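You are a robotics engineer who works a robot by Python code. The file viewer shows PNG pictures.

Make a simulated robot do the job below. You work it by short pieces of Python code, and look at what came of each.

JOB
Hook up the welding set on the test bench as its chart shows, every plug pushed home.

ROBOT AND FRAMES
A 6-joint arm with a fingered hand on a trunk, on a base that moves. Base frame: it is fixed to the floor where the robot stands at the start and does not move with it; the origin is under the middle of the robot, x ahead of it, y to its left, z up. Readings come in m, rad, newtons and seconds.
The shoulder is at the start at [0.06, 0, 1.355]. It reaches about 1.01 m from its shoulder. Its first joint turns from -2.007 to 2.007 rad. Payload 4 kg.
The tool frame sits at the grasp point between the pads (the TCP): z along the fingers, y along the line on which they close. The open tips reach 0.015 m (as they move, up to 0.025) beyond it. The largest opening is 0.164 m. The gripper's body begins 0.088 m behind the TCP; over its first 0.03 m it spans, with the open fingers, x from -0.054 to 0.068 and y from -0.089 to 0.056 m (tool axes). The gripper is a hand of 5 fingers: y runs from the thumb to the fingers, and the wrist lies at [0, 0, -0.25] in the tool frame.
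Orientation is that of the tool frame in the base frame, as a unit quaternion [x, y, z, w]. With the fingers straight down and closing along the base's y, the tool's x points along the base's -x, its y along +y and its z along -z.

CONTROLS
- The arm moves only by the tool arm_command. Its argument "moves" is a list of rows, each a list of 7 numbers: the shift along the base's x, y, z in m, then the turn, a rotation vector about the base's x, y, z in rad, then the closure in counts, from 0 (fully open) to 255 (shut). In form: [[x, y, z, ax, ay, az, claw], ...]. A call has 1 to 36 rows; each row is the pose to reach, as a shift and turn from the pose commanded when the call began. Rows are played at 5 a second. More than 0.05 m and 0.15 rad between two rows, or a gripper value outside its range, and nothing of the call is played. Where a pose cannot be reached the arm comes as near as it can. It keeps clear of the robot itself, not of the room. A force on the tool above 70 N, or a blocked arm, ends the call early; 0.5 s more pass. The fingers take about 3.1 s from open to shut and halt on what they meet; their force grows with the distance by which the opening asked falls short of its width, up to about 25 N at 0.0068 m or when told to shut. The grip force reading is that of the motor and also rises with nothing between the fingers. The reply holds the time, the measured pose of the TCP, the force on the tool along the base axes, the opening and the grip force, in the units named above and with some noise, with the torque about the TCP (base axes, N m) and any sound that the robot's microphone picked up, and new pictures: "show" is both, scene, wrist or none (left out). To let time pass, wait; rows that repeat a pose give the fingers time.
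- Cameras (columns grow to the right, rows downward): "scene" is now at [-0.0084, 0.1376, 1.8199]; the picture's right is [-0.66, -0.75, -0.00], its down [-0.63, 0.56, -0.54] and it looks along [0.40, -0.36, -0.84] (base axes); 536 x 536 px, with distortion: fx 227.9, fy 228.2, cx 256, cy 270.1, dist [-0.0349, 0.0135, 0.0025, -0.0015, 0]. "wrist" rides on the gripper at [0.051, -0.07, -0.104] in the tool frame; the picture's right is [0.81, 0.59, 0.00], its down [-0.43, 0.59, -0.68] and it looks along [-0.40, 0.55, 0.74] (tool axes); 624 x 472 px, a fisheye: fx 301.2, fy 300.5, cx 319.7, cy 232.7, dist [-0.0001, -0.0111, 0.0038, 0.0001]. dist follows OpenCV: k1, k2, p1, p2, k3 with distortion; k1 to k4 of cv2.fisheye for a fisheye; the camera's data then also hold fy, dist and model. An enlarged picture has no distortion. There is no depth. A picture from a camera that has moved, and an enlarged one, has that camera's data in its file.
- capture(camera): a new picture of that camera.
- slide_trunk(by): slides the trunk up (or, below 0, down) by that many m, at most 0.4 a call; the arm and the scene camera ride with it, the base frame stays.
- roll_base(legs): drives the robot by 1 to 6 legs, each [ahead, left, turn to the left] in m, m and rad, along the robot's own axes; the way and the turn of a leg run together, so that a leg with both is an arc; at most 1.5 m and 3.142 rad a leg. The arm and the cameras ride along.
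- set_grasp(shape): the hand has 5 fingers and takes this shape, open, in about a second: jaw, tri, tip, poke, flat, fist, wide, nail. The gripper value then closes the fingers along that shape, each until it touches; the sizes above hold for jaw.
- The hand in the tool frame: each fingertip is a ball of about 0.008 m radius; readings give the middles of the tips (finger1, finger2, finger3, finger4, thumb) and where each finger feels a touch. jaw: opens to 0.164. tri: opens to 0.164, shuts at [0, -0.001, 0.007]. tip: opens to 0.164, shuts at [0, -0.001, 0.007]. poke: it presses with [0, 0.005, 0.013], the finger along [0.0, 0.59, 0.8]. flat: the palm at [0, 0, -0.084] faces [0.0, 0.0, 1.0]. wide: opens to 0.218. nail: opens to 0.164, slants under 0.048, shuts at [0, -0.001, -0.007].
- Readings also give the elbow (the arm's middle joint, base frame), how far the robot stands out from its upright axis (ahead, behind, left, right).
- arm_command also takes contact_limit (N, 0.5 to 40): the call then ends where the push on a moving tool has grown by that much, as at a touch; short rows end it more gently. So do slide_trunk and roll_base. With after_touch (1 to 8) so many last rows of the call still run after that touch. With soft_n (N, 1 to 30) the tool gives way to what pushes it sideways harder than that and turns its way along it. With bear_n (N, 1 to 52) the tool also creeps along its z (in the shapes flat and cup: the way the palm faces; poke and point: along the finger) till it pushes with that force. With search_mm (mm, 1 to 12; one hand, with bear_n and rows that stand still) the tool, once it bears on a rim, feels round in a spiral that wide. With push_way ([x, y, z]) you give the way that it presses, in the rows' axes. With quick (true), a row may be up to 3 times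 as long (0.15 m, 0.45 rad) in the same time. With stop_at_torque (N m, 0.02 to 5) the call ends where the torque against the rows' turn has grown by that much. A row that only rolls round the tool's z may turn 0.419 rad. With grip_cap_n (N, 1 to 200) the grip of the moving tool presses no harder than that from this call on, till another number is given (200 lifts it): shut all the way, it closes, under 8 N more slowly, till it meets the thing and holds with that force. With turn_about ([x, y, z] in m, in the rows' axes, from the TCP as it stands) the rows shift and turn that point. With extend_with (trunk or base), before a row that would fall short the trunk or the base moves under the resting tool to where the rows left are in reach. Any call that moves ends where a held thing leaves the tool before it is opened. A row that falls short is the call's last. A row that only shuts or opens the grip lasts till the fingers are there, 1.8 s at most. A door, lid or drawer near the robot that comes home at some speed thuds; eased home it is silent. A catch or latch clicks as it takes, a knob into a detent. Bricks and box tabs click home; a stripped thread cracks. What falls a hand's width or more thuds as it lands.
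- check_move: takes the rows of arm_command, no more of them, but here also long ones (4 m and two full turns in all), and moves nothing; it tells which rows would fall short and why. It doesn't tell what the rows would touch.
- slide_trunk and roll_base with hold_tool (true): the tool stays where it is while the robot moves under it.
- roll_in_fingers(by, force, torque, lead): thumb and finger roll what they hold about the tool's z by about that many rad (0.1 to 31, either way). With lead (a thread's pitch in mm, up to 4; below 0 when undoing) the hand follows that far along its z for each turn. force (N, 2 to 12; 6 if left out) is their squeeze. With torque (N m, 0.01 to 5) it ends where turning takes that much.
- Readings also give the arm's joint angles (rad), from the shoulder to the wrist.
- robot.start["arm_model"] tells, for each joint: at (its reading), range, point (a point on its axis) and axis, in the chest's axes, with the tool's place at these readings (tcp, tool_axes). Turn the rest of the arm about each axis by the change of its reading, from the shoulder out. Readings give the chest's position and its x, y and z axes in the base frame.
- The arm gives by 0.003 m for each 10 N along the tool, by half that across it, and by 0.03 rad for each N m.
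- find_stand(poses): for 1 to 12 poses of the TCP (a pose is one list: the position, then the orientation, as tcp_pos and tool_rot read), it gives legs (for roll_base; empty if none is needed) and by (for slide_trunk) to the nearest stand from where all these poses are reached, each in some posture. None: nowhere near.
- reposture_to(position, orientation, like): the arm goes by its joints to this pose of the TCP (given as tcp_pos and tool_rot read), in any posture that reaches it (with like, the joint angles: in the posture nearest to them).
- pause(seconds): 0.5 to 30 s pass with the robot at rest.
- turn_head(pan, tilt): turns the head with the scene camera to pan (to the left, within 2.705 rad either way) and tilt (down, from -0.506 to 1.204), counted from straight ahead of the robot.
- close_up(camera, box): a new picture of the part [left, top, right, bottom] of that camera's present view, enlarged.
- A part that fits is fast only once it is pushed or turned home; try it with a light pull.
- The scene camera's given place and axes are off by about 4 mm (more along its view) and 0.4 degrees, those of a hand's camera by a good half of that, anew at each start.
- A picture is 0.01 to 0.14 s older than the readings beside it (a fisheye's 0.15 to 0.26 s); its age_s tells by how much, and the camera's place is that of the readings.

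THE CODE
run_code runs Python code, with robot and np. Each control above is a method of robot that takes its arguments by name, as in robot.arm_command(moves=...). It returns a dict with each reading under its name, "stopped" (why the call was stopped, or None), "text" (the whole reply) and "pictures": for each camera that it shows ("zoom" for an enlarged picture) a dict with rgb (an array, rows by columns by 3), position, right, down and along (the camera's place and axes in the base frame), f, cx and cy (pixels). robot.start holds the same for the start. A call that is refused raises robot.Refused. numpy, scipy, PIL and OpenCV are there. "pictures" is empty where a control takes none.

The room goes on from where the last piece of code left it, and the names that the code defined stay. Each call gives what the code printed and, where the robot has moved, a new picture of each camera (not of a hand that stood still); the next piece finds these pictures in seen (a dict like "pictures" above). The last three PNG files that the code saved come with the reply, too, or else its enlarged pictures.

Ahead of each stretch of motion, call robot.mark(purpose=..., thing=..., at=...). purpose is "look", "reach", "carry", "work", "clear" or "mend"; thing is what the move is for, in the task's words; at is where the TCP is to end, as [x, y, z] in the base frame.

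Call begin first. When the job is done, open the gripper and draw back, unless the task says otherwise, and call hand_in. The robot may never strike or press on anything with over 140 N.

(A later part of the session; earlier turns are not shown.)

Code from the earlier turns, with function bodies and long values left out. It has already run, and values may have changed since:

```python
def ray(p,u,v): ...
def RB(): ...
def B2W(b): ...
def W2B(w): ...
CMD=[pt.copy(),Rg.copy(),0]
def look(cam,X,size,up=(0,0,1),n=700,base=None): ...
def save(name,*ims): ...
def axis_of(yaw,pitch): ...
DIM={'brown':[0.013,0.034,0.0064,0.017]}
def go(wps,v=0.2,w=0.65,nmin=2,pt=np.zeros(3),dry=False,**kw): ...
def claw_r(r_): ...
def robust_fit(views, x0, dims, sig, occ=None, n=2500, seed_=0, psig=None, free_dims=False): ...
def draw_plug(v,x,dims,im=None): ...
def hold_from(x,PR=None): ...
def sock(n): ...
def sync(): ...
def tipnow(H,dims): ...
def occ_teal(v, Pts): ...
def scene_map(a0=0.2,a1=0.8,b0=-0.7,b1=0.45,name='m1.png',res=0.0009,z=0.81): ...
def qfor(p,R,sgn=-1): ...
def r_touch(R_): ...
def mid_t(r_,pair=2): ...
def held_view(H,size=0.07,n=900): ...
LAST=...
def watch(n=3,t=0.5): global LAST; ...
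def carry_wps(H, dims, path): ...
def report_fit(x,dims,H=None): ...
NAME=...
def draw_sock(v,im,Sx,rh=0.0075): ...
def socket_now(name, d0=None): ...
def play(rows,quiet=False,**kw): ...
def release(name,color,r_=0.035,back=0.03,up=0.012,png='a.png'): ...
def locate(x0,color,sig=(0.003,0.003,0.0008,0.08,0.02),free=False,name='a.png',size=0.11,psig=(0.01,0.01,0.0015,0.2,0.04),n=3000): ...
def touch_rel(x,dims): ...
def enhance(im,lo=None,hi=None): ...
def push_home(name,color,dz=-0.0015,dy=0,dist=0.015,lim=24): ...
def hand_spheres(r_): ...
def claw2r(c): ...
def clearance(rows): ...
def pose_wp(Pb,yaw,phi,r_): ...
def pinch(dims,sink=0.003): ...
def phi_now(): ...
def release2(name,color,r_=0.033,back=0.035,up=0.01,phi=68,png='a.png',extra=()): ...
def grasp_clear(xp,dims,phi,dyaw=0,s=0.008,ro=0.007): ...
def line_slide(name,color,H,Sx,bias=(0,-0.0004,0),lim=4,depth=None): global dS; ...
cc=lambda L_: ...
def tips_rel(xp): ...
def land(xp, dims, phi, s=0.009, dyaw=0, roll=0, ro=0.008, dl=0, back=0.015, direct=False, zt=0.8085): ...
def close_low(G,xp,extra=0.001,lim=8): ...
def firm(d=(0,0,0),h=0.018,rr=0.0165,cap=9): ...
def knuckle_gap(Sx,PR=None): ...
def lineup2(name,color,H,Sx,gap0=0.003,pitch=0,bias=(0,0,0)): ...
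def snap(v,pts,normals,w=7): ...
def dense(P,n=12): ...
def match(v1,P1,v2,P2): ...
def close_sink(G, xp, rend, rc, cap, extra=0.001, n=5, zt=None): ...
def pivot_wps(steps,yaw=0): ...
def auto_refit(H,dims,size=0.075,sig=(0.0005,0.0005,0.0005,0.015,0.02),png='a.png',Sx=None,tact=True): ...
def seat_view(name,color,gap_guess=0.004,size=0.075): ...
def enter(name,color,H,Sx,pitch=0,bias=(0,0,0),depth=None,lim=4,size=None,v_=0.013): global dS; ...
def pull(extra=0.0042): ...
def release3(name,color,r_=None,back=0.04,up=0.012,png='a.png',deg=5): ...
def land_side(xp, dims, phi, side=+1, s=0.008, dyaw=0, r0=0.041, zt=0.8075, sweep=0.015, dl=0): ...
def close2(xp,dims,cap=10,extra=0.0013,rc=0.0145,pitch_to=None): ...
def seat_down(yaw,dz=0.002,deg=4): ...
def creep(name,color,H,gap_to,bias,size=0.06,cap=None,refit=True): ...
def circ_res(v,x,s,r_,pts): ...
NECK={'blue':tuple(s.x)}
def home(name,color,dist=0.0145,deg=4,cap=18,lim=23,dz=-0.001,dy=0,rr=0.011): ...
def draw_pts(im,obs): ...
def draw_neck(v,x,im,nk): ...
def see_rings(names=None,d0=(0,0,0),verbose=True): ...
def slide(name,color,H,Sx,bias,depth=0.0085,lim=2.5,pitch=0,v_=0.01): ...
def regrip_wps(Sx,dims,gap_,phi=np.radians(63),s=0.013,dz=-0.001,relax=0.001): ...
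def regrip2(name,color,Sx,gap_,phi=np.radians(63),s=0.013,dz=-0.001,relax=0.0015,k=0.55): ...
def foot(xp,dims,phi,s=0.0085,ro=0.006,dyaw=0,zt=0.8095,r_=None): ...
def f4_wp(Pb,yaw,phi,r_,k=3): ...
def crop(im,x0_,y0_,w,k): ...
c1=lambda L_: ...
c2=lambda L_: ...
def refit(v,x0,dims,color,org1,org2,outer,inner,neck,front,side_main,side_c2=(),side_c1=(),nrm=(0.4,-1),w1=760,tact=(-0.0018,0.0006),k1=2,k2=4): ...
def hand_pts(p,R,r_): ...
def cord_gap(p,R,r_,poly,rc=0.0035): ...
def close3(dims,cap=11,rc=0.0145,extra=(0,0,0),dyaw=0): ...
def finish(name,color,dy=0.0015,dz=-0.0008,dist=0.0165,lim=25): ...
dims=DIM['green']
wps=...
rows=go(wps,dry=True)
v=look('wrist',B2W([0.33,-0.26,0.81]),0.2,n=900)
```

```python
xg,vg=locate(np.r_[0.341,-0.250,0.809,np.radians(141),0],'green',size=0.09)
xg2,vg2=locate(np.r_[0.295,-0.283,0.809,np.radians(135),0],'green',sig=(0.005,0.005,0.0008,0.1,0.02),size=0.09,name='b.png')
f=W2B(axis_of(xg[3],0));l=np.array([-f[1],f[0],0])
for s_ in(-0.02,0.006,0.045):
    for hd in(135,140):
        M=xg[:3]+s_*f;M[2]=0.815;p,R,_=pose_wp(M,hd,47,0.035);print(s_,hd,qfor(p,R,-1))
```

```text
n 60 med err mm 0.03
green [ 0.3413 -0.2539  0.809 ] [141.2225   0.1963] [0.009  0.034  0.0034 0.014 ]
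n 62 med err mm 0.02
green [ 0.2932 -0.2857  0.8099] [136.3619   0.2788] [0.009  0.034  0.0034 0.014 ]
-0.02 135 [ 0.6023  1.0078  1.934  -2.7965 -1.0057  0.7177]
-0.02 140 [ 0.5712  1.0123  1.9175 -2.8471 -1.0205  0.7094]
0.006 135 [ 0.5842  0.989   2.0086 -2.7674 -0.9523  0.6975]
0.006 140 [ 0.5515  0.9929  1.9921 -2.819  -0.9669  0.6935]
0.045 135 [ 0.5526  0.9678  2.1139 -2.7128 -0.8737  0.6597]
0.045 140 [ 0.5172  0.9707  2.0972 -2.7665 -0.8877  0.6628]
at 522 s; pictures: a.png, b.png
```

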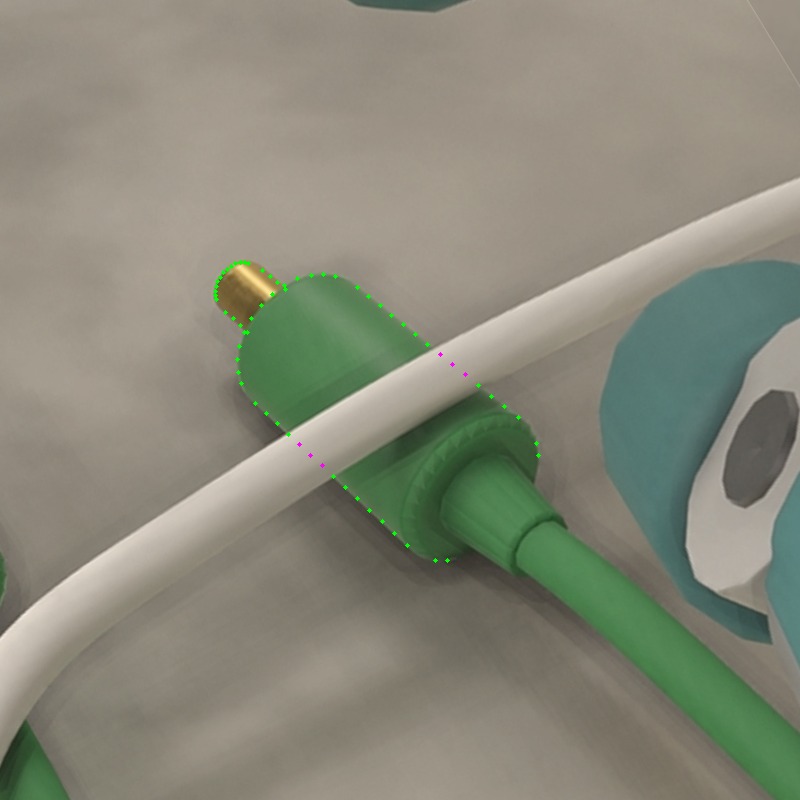

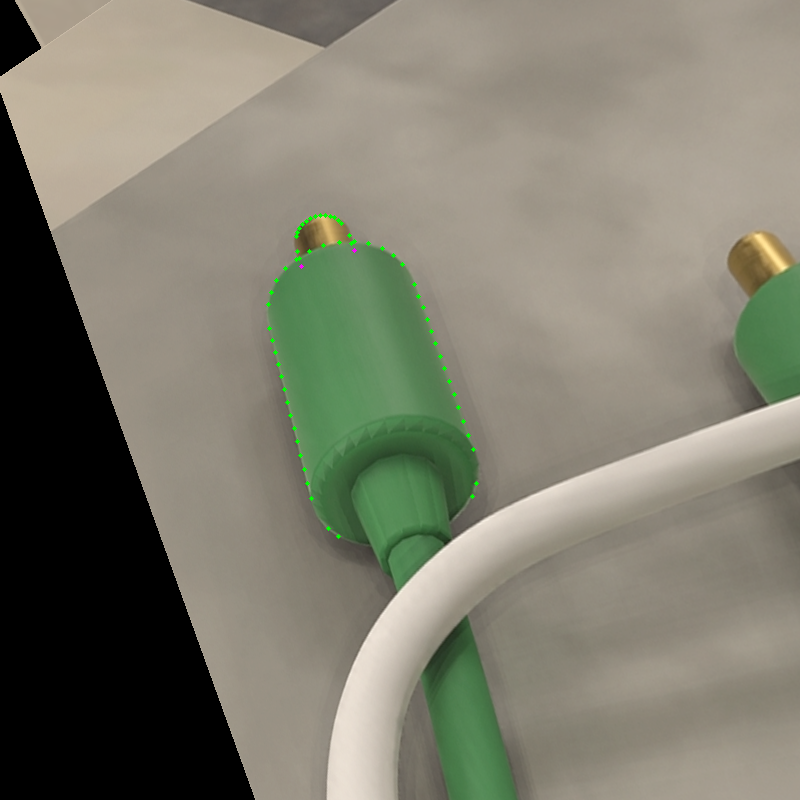

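```python
vs=look('scene',B2W(xg[:3]+0.01*f),0.09,n=600);save('a.png',draw_plug(vs,xg+[0.002,-0.001,0,0,0],dims))
for (uu,vv_) in[(200,510),(385,412),(600,305)]:
    o,d=ray(vg,uu,vv_);print([(z_,(1000*np.array([(W2B(o+d*(z_-o[2])/d[2])-xg[:3])@e for e in(f,l)])).round(1).tolist()) for z_ in(0.815,0.8215,0.828,0.835)])
```

```text
[(0.815, [8.7, 28.3]), (0.8215, [2.1, 31.7]), (0.828, [-4.5, 35.2]), (0.835, [-11.6, 39.0])]
[(0.815, [10.7, 4.1]), (0.8215, [4.0, 8.9]), (0.828, [-2.7, 13.6]), (0.835, [-9.9, 18.8])]
[(0.815, [12.4, -27.3]), (0.8215, [5.6, -20.9]), (0.828, [-1.2, -14.5]), (0.835, [-8.5, -7.6])]
at 522 s; pictures: a.png
```

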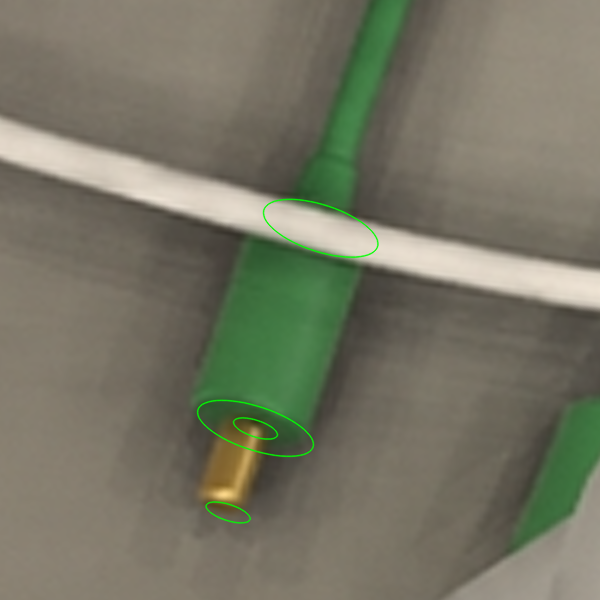

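```python
sync();W=lambda s_,z_,hd=139,ph=47,r__=0.035:pose_wp(np.r_[(xg[:3]+s_*f)[:2],z_],hd,ph,r__)
wps=[W(-0.028,0.836,135),W(-0.015,0.8215,138),W(0.02,0.8205),W(0.044,0.8175)]
rows=go(wps,v=0.055,w=0.4,pt=mid_t(0.035),dry=True)
robot.mark(purpose='reach',thing='first green plug: push the white cord off it',at=wps[-1][0].tolist())
go(wps,v=0.055,w=0.4,pt=mid_t(0.035),quiet=True,grip_cap_n=4);watch(1)
L=scene_map(0.20,0.60,-0.5,-0.05,res=0.0005)
v=look('wrist',B2W(xg[:3]+0.04*f),0.12,n=800);save('a.png',enhance(v['rgb']))
```

```text
rows 12 maxerr 5.3776115925675786e-08 margins [1.3027 1.2311 0.4636 0.0391 0.3044 2.2227] min|q6| 0.8898163245005947 end [ 0.5253  0.9633  2.102  -2.7584 -0.8898  0.6648]
w 0.054 ff 0.0 F [2.11, -2.03, 0.21] r [34.  34.2 34.5 34.8 34.8] z [6.1 6.2 6.2 6.6 6.8] ang4 199 touch []
at 525 s; pictures: scene, wrist, m1.png, a.png
```

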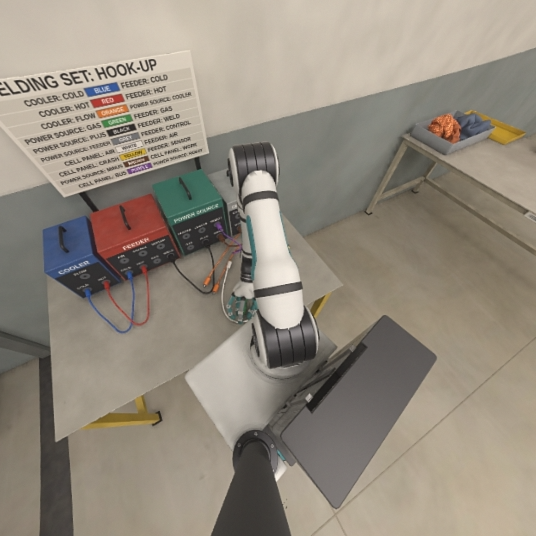

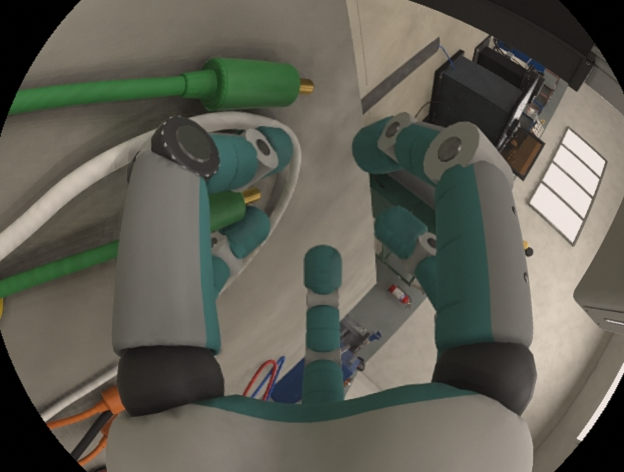

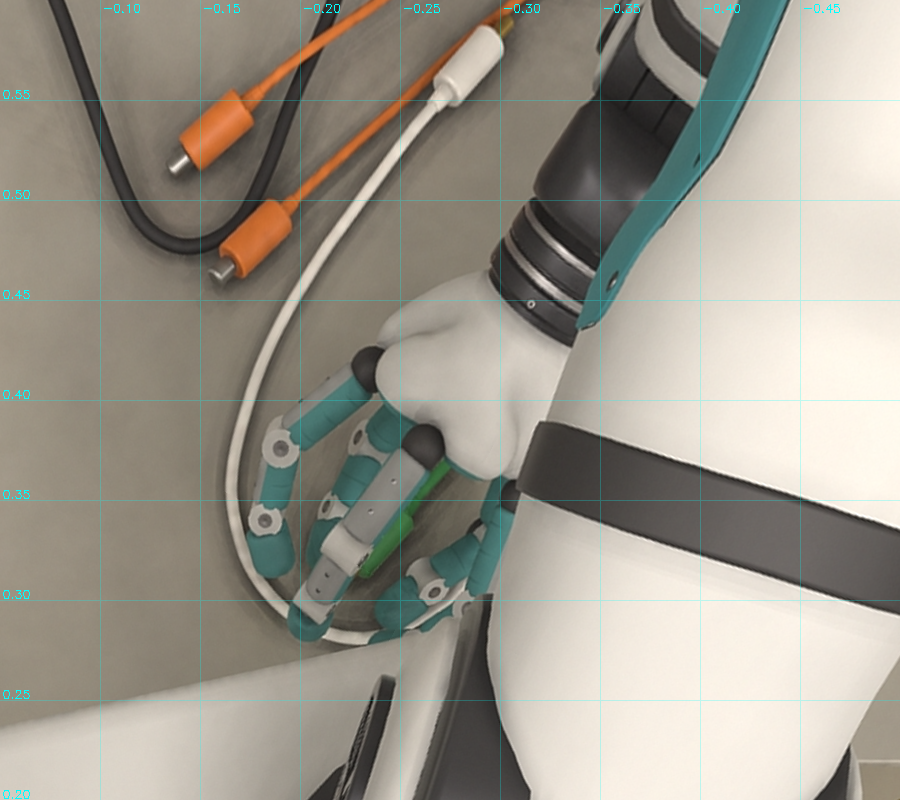

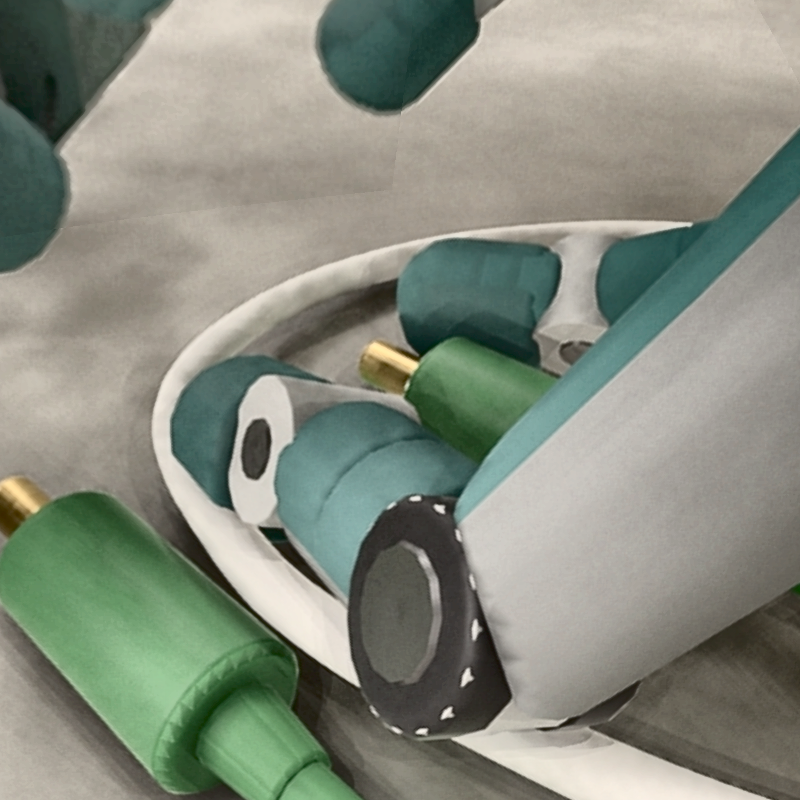

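```python
sync();robot.mark(purpose='reach',thing='first green plug',at=W(0.005,0.809)[0].tolist())
xq=xg.copy();xq[:3]+=-0.0015*l
W=lambda s_,z_,hd=139,ph=46,r__=0.0335:pose_wp(np.r_[(xq[:3]+s_*f)[:2],z_],hd,ph,r__)
go([W(0.02,0.8185,r__=0.0345),W(0.0052,0.8145,140)],v=0.05,w=0.4,pt=mid_t(0.034),quiet=True)
r=go([W(0.0052,0.8055,140)],v=0.02,contact_limit=3,quiet=True)
if r['stopped']:sync()
xp,v=locate(xg,'green',sig=(0.002,0.002,0.0005,0.06,0.02),size=0.08);tips_rel(xp)
```

```text
STOPPED stopped in row 4: the force on the tool changed by as much as was asked; the commanded pose now lies on the row's line, as far along as the tool got
n 53 med err mm 0.03
green [ 0.3494 -0.2561  0.8108] [138.9257  -2.0415] [0.009  0.034  0.0034 0.014 ]
tips (s,l,z) [[13.2, -18.6, 809.0], [13.7, 20.7, 809.3]] r [33.2 33.5 33.5 34.1 32.8] F [0.7, -0.1, 1.4] touch z [None, None, None, np.float64(801.5), np.float64(799.5)]
at 528 s; pictures: scene, wrist, a.png
```

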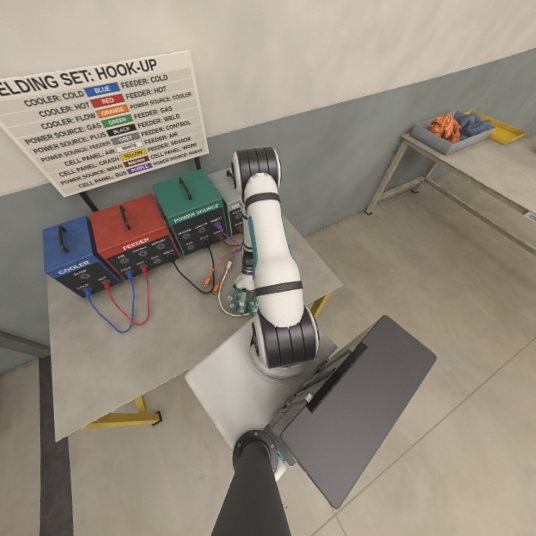

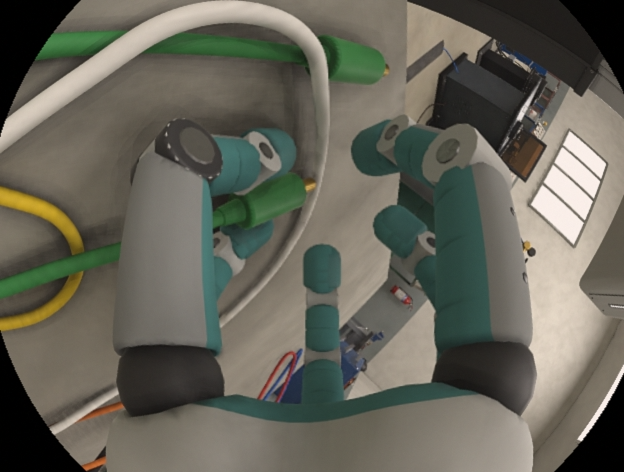

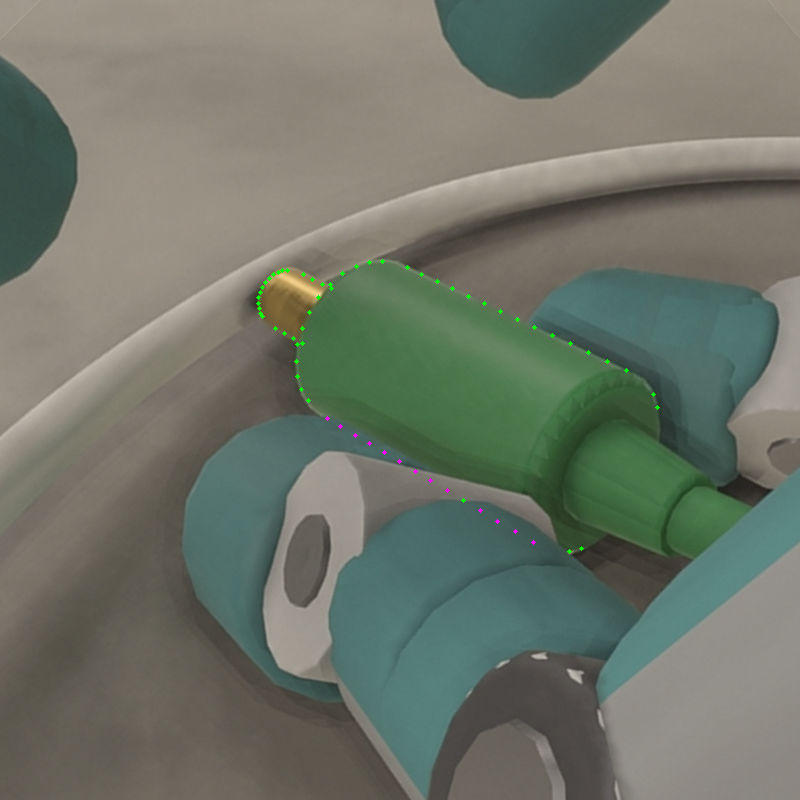

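```python
def close4(xp,dims,cap=11,ds=0,dl=0,extra=0.0013,rc=0.0145):
    sync();R=CMD[1];T=np.array(LAST['fingertips']);r0=np.hypot(T[3:,0],T[3:,1]).mean();rt=r_touch(dims[0]);f=axis_of(xp[3],0);l=np.cross([0,0,1],f);d=ds*f+dl*l
    seq=[(r_,r_) for r_ in np.arange(r0-0.004,rt+0.001,-0.004)]+[(rt-0.001,rt-0.001),(rt-0.005,rt-0.003),(rt-0.009,rt-0.005),(rc,rt-0.006),(rc,rt-0.0062),(rc,rt-0.0062)]
    rows=[np.r_[k*d+[0,0,0.0006],0,0,0,CMD[2]] for k in ((0.5,1) if np.linalg.norm(d)>0.002 else ())]+[np.r_[d+[0,0,-(W2B(R@(mid_t(re)-mid_t(r0)))[2]+extra)],0,0,0,claw_r(rc_)] for rc_,re in seq]
    play(rows,grip_cap_n=cap,quiet=True);watch(1);tips_rel(xp)
close4(xp,dims,cap=11,ds=-0.0085,dl=-0.002);touch_rel(xp,dims)
H=hold_from(xp);v,x0=held_view(H,size=0.07,n=900);x1=x0.copy();x1[:3]+=0.002*W2B(axis_of(x0[3],0))
xm,_,im=robust_fit([v],x1,dims,(0.0015,0.0015,0.0008,0.04,0.04),occ=occ_teal,psig=(0.003,0.003,0.0015,0.1,0.1),n=1500);H=report_fit(xm,dims);touch_rel(xm,dims);save('a.png',draw_neck(v,xm,draw_plug(v,xm,dims,enhance(im[0])),NECK['green']))
```

```text
w 0.0273 ff 11.0 F [0.57, -0.82, 2.76] r [ 8.3  9.   9.8 22.  20.2] z [1.8 3.2 2.7 4.9 5.2] ang4 186 touch [0, 0, 0, 1, 1]
tips (s,l,z) [[10.7, -16.3, 810.8], [9.7, 12.1, 809.5]] r [ 8.3  9.   9.8 22.  20.2] F [0.6, -1.7, 1.9] touch z [None, None, None, np.float64(811.7), np.float64(808.7)]
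tips (s,l,u) [[17.9, 8.4, 13.4], [25.0, -0.4, 19.2], [19.5, -9.7, 13.6], [10.7, -16.3, 0.3], [9.7, 12.1, -0.9]]
touch (s,l,u) [None, None, None, [11.4, -11.0, 1.3], [9.8, 6.7, -1.8]]
n 8 med err mm 0.01
plug [ 0.3482 -0.253   0.8122] [141.7973  -3.3278] tips s [15.2 21.7 15.9  7.1  7.5] radial [15.3 18.2 15.4 15.2 13.5] phi_eff 50
tips (s,l,u) [[15.2, 9.1, 12.3], [21.7, -0.0, 18.2], [15.9, -9.0, 12.5], [7.1, -15.2, -1.0], [7.5, 13.3, -2.2]]
touch (s,l,u) [None, None, None, [8.0, -10.0, 0.0], [7.4, 7.8, -3.1]]
at 531 s; pictures: scene, wrist, a.png
```

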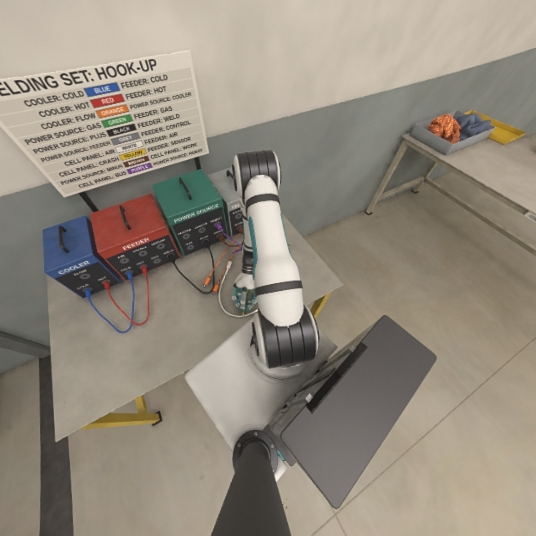

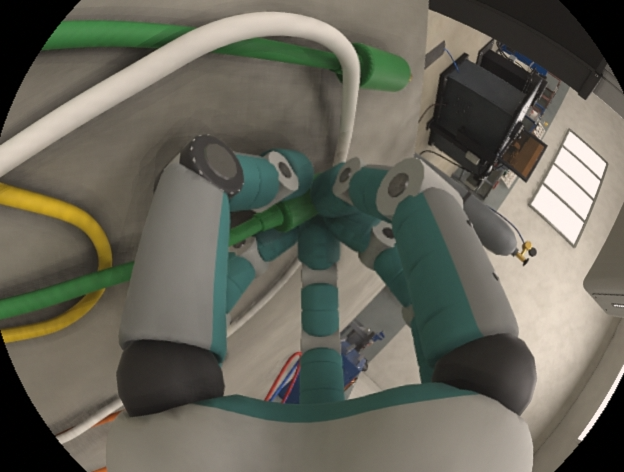

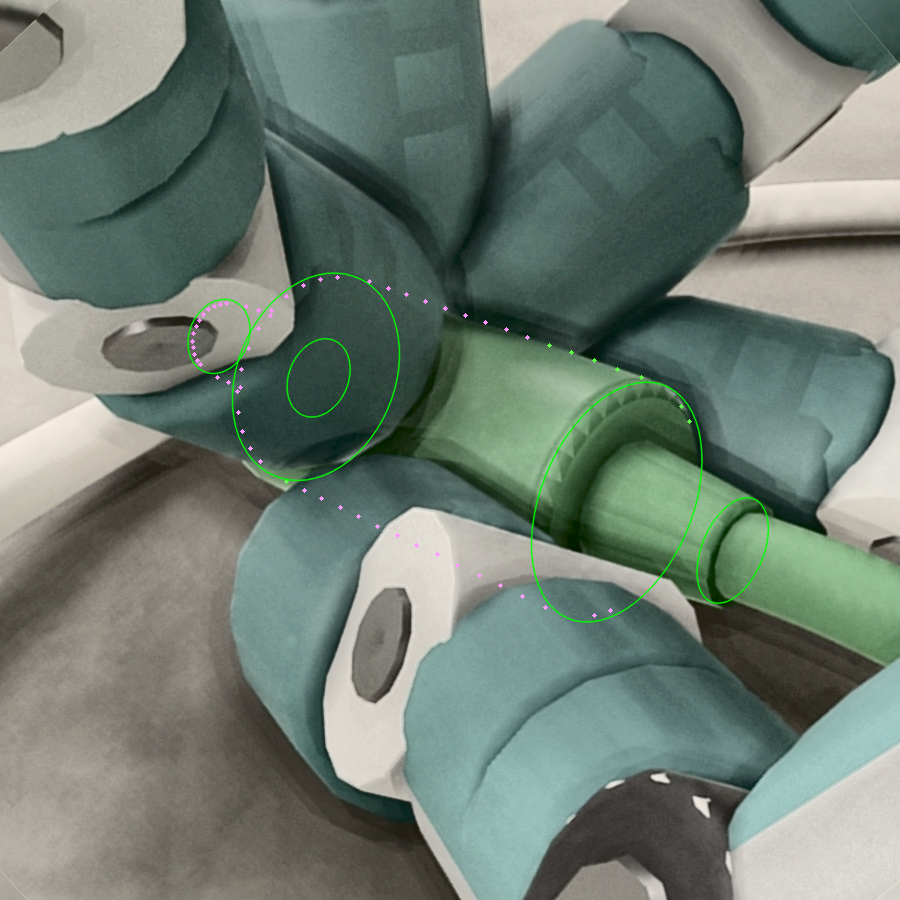

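```python
sync();dSg=np.array([-0.0015,0.0035,0.0012]);P0=sock('ps_gas')+dSg+[-0.048-0.014,0,0]
wps=carry_wps(H,dims,[(xm[:3]+[0.003,-0.002,0.022],140,-3),([0.338,-0.21,0.853],120,-2),([0.37,-0.152,0.862],70,-2),([0.47,-0.138,0.865],20,-2),([0.58,-0.153,0.862],0,-1),(P0,0,0)])
rows=go(wps,v=0.12,w=0.5,pt=H[0],dry=True);print(clearance(rows)[2:].min(0),len(rows));print(robot.check_move(moves=rows[:36].tolist())['text'][:120])
```

```text
rows 31 maxerr 0.0022427523870639267 margins [1.3205 1.1565 0.     0.0482 0.3289 2.2869] min|q6| 0.7074324439090284 end [ 0.0331  0.9312  2.0427  0.2634 -0.7074  0.5706]
[0.0291 0.0181] 31
would fall short: row 19 (row 19: joint 3 at its end (1 is at the shoulder); short by 0.012 m and 0.105 rad; another pos
at 531 s; pictures: scene, wrist
```

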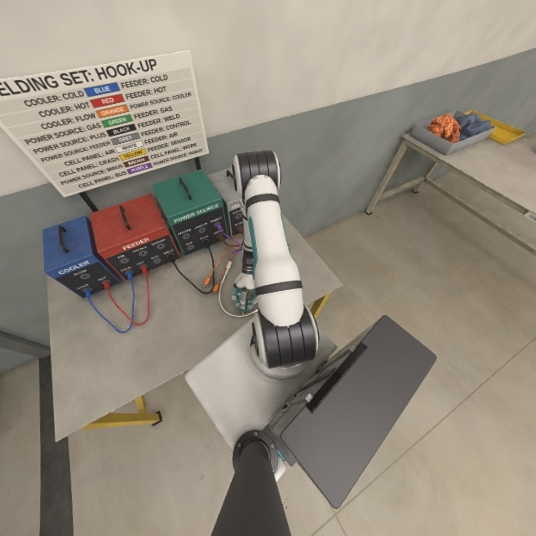

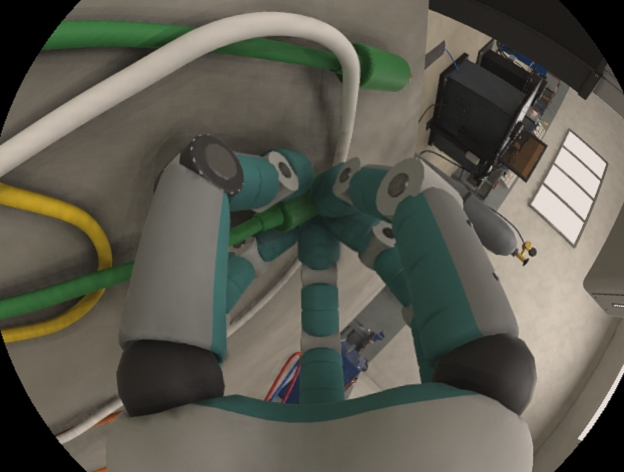

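```python
wps=carry_wps(H,dims,[(xm[:3]+[0.003,-0.002,0.022],140,-3),([0.362,-0.20,0.855],122,-2),([0.44,-0.135,0.864],80,-3),([0.535,-0.13,0.866],35,-3),([0.605,-0.15,0.862],6,-1),(P0,0,0)])
rows=go(wps,v=0.12,w=0.5,pt=H[0],dry=True);print(clearance(rows)[2:].min(0),len(rows));t=robot.check_move(moves=rows[:36].tolist())['text'];print(t[:120])
if t.startswith('every'):
    robot.mark(purpose='carry',thing='green plug to '+NAME['ps_gas'],at=wps[-1][0].tolist())
    go(wps,v=0.12,w=0.5,pt=H[0],quiet=True);watch(1)
    Sx=socket_now('ps_gas',dSg);print('e',tipnow(H,dims)-Sx,knuckle_gap(Sx),phi_now())
    v,x0=held_view(H,size=0.06,n=1000);E=enhance(v['rgb'])
    save('a.png',draw_sock(v,draw_neck(v,x0,draw_plug(v,x0,dims,E),NECK['green']),Sx,0.0042));save('b.png',crop(E,600,400,380,2),crop(E,180,440,190,4))
    L=scene_map(0.2,0.8,-0.7,0.45)
```

```text
rows 28 maxerr 3.214602858233067e-06 margins [1.3767 1.1399 0.2335 0.0476 0.4193 2.2672] min|q6| 0.7074324044777717 end [ 0.0331  0.9312  2.0427  0.2634 -0.7074  0.5706]
[0.0306 0.0181] 28
every row is in reach
fingertips at the last pose, as now bent (base frame): [[0.622, -0.284, 0.868], [0.626, -0.294, 0.
w 0.0283 ff 8.1 F [0.07, 0.15, -0.29] r [ 8.4 10.  10.3 22.  21.9] z [2.5 3.4 2.  5.6 5.3] ang4 191 touch [0, 0, 0, 1, 1]
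rings shift [-0.0018  0.0028  0.0011] {'ps_gas': (31, 0.18), 'ps_cooler': (43, 0.06)}
own ring [-0.0018  0.003   0.0014] [(29, 0.02)]
e [-0.0155 -0.0013 -0.0011] [36.3 26.3 36.2 45.1 45.7] 49.502349599772494
at 538 s; pictures: scene, wrist, a.png, b.png, m1.png
```

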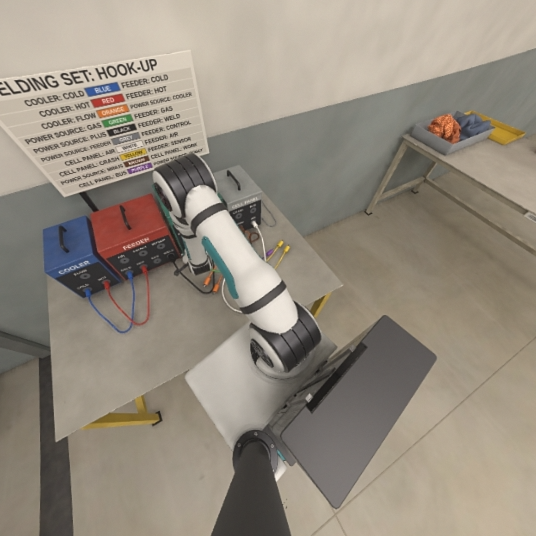

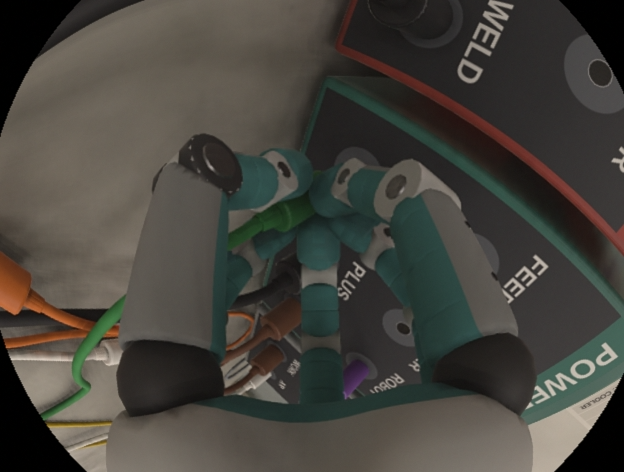

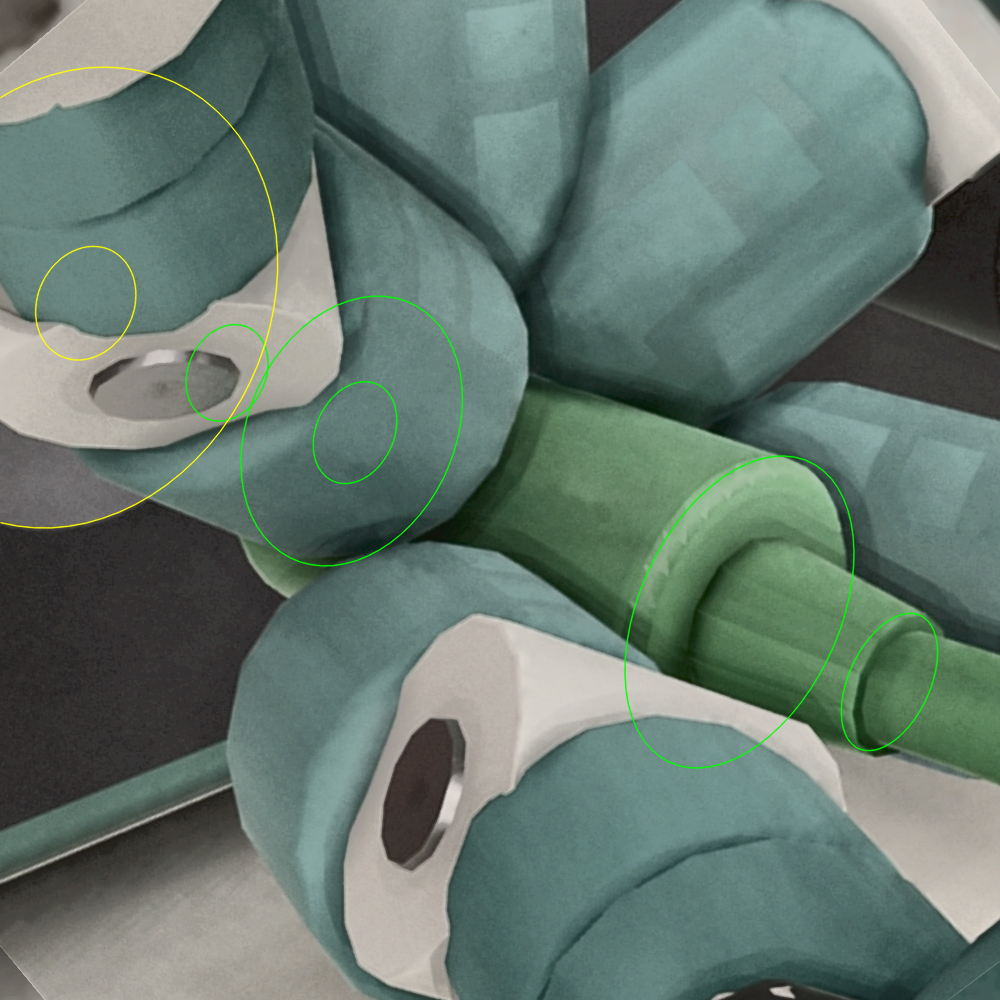

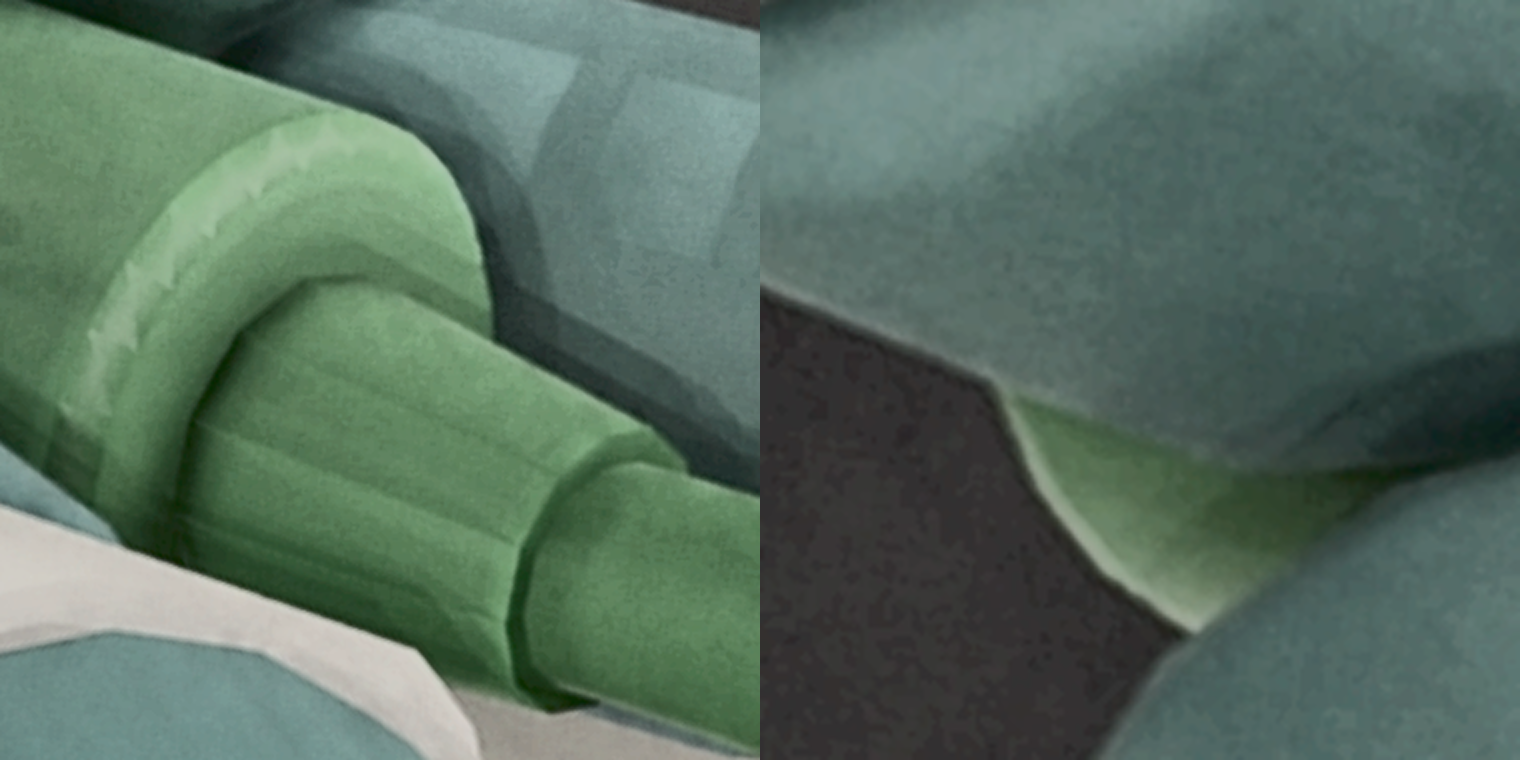

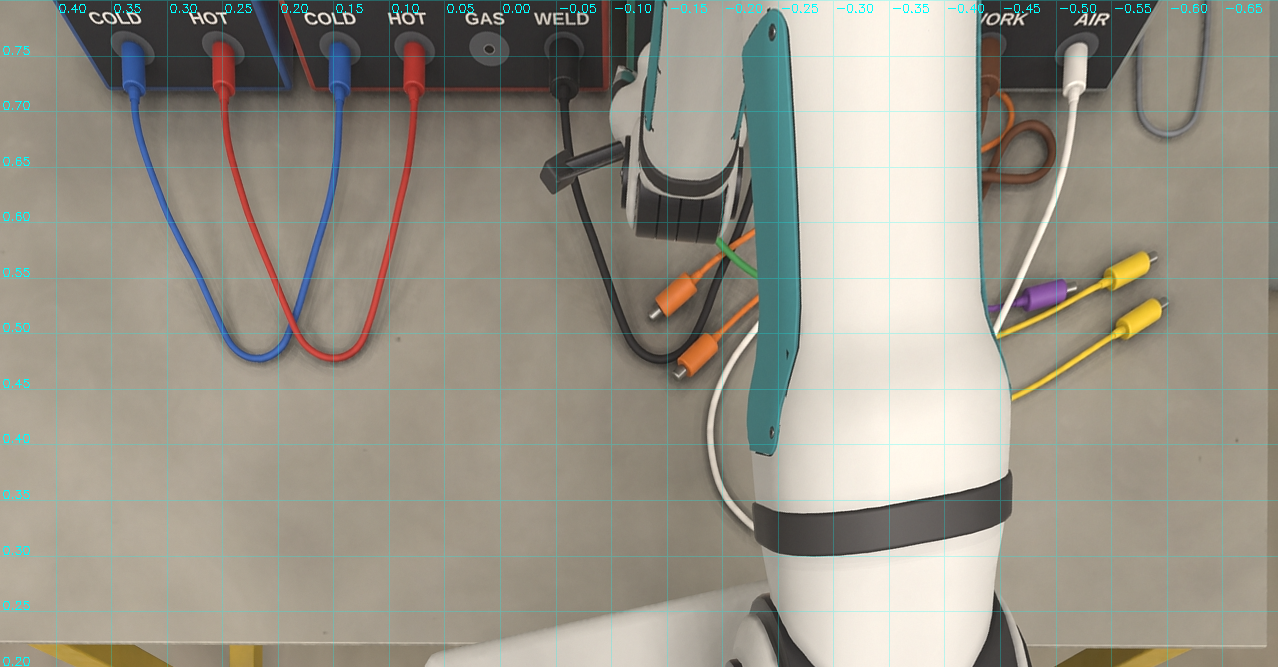

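```python
x,H=refit(v,x0,dims,'green',(600,400),(180,440),
 outer=[(350,111),(305,115),(258,134),(205,168),(155,218),(110,280),(75,350)],
 inner=[(320,162),(270,185),(215,228),(170,285),(135,345),(108,415),(97,480),(455,185),(478,240),(492,320)],
 neck=[(648,429),(605,437),(565,472),(530,525),(510,585),(507,640),(518,692),(555,712),(683,462)],
 front=[(1003,405),(1022,460),(1058,520),(1100,570)],side_c2=[(1145,603),(1185,630)],
 side_main=[(560,384),(600,396),(650,413),(700,428),(745,443)])
dS=Sx-sock('ps_gas');bias=np.zeros(3)
lineup2('ps_gas','green',H,Sx,gap0=0.003,pitch=0,bias=bias)
Sx=socket_now('ps_gas');print('e',tipnow(H,dims)-Sx-bias,knuckle_gap(Sx),phi_now())
v,x0=held_view(H,size=0.06,n=900);save('b.png',draw_sock(v,draw_neck(v,x0,draw_plug(v,x0,dims,enhance(v['rgb'])),NECK['green']),Sx,0.0042))
```

```text
rms 1.07 sd [0.0005 0.0005 0.0003 0.0075 0.0057]
plug [ 0.6494 -0.1541  0.8565] [ 1.8538 -2.4298] tips s [17.8 24.  17.2  8.8  9.2] radial [13.  19.1 17.8 16.7 11.9] phi_eff 52
tips (s,l,u) [[17.8, 6.5, 11.3], [24.0, -3.9, 18.7], [17.2, -12.1, 13.1], [8.8, -16.4, -3.1], [9.2, 11.0, -4.5]]
touch (s,l,u) [None, None, None, [8.5, -11.5, -2.1], [8.0, 6.5, -2.8]]
tip-S [-0.0179  0.0025 -0.0019]
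finger gaps at lineup [21.7 13.1 22.3 30.7 30.3]
w 0.0283 ff 7.4 F [-0.1, -0.51, -0.44] r [ 8.4 10.  10.3 22.  21.7] z [2.5 3.4 2.  5.6 4.5] ang4 191 touch [0, 0, 0, 1, 1]
rings shift [-0.0016  0.0038  0.0025] {'ps_gas': (33, 0.29), 'ps_cooler': (50, 0.06)}
own ring [-0.0016  0.0042  0.0029] [(33, 0.03)]
e [-0.0038 -0.0004  0.0007] [22.5 13.9 23.  31.4 31.4] 51.7537458113664
at 540 s; pictures: scene, wrist, a.png, b.png
```

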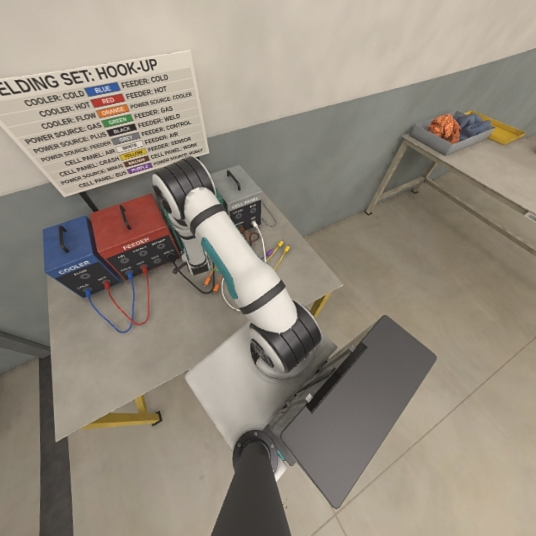

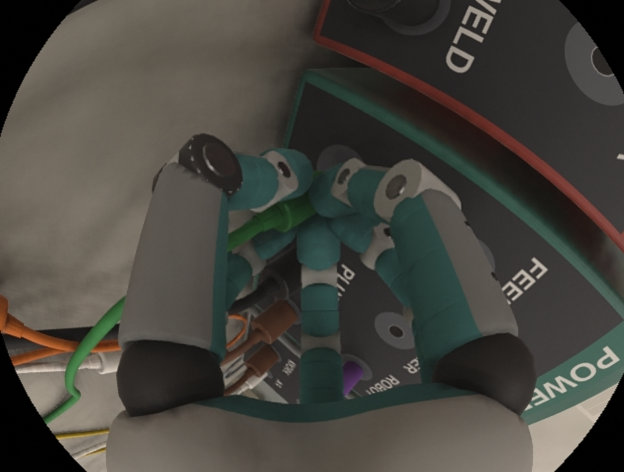

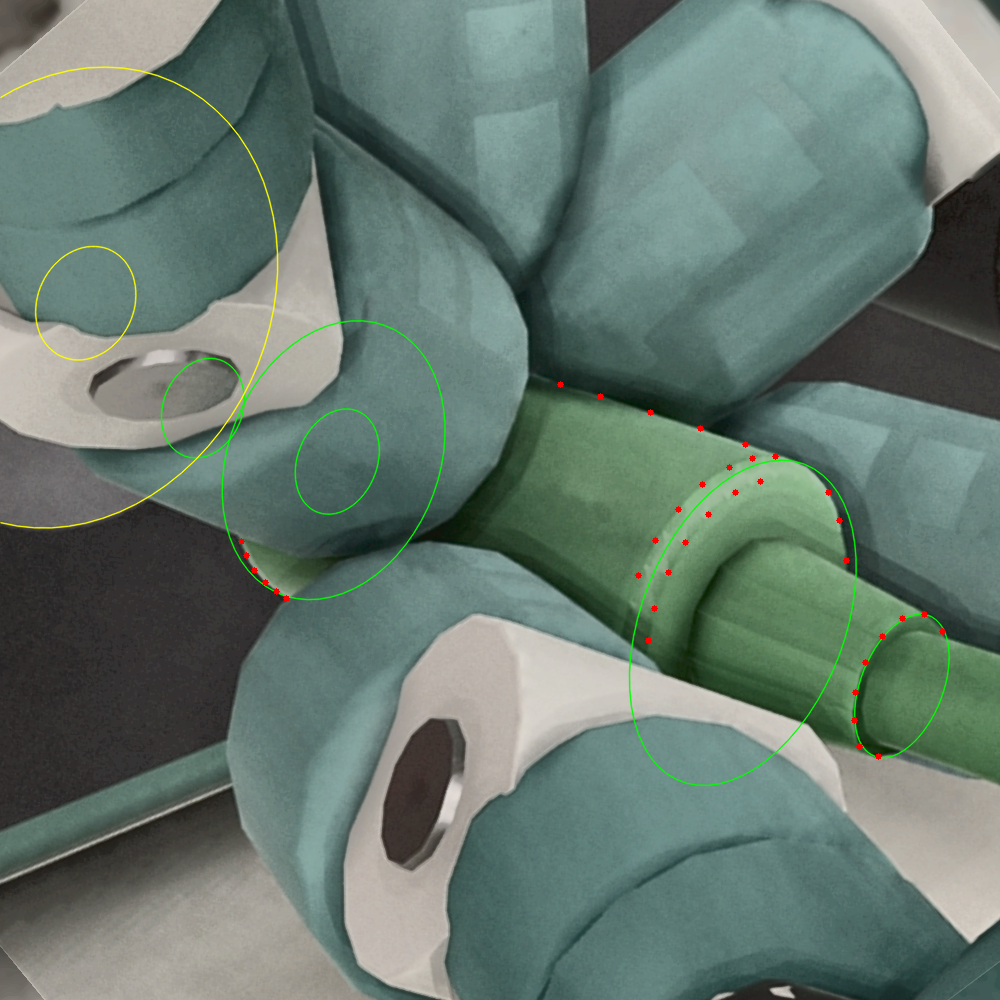

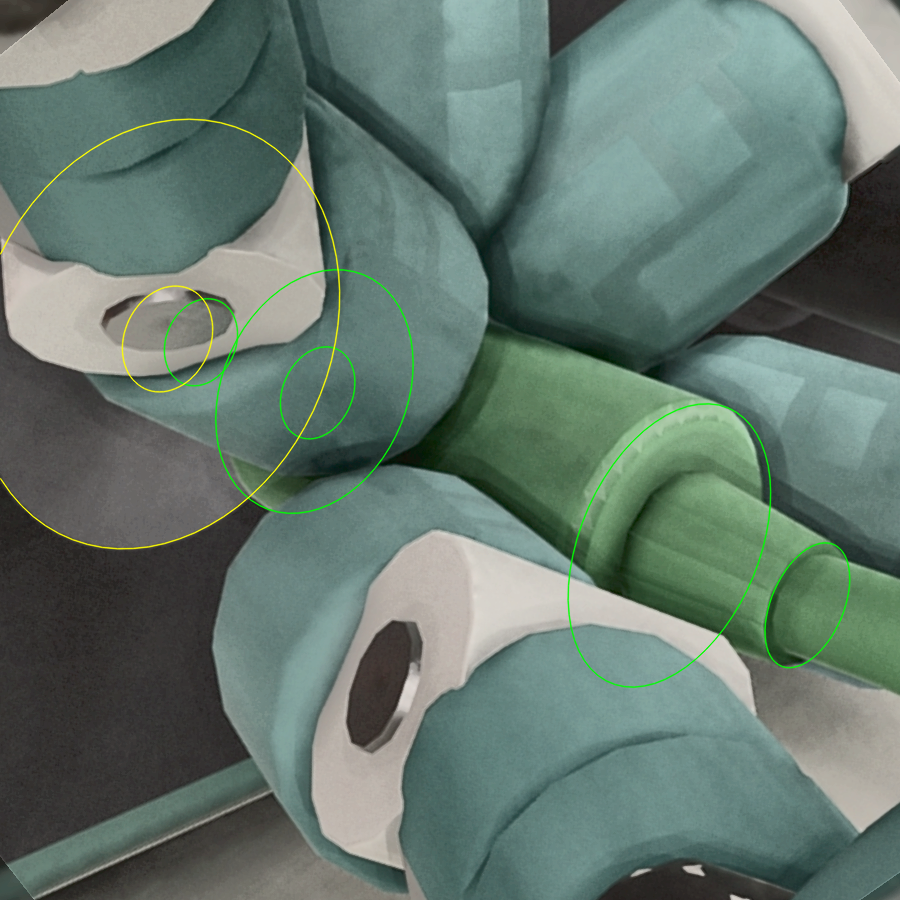

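```python
def feed(name,color,H,Sx,to=0.0085,deg=5,lim=6):
    dims=DIM[color];e=tipnow(H,dims)-Sx;d=to-e[0]+0.002
    wps,pt=pivot_wps([((d*0.45,0,0),deg*0.4,None),((d,0,0),deg,None)])
    r=go(wps,v=0.012,w=0.12,pt=pt,contact_limit=lim,quiet=True)
    if r['stopped']:sync()
    watch(1);Sx=socket_now(name);v,x0=held_view(H,size=0.06,n=900);print('gaps',knuckle_gap(Sx),'phi',phi_now(),'rear-S',x0[:3]-Sx)
    x1=np.r_[x0[:3],np.arctan2(Sx[1]-x0[1],0.04),np.arctan2(Sx[2]-x0[2],0.04)];im=draw_plug(v,x1,dims,enhance(v['rgb']))
    if color in NECK:im=draw_neck(v,x1,im,NECK[color])
    save('b.png',draw_sock(v,im,Sx,dims[2]+0.0008));return Sx,-(x0[0]-Sx[0])-dims[1]
dS=Sx-sock('ps_gas')
Sx,v=slide('ps_gas','green',H,Sx,bias,depth=0.006,lim=3,pitch=0,v_=0.012);dS=Sx-sock('ps_gas')
if (tipnow(H,dims)-Sx)[0]>0.004 and abs(W2B(LAST['mean force'])[0])<2:
    Sx,g_=feed('ps_gas','green',H,Sx);print('gap',g_);dS=Sx-sock('ps_gas')
```

```text
STOPPED stopped in row 6: the force on the tool changed by as much as was asked; the commanded pose now lies on the row's line, as far along as the tool got
e [-0.0038 -0.0004  0.0007] F [-0.8733 -1.624   0.4   ]
w 0.0287 ff 10.2 F [-0.42, -1.37, 0.64] r [ 8.2  8.7  9.3 22.  21.9] z [2.  3.4 2.1 5.6 4.8] ang4 191 touch [0, 0, 0, 1, 1]
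rings shift [-0.0025  0.0049  0.0009] {'ps_gas': (19, 0.16), 'ps_plus': (16, 0.04), 'ps_cooler': (71, 0.04)}
own ring [-0.0025  0.005   0.0012] [(19, 0.01)]
tip-S if unmoved in hand [ 0.0048  0.001  -0.0004] finger gaps [14.3  5.7 14.3 22.9 22.4]
w 0.0277 ff 11.3 F [-4.35, -0.24, -0.24] r [ 7.7  7.8  9.9 22.  21.9] z [2.  1.7 2.3 5.6 4.8] ang4 191 touch [0, 0, 0, 1, 1]
rings shift [-0.0031  0.0031  0.0011] {'ps_gas': (18, 0.23), 'ps_plus': (17, 0.2), 'ps_cooler': (60, 0.03)}
own ring [-0.003   0.0033  0.0016] [(17, 0.02)]
gaps [12.4  7.9 13.6 19.9 19.2] phi 56.43663079879529 rear-S [-0.0403  0.0016 -0.0019]
gap 0.00630052326869282
at 544 s; pictures: scene, wrist, a.png, b.png
```

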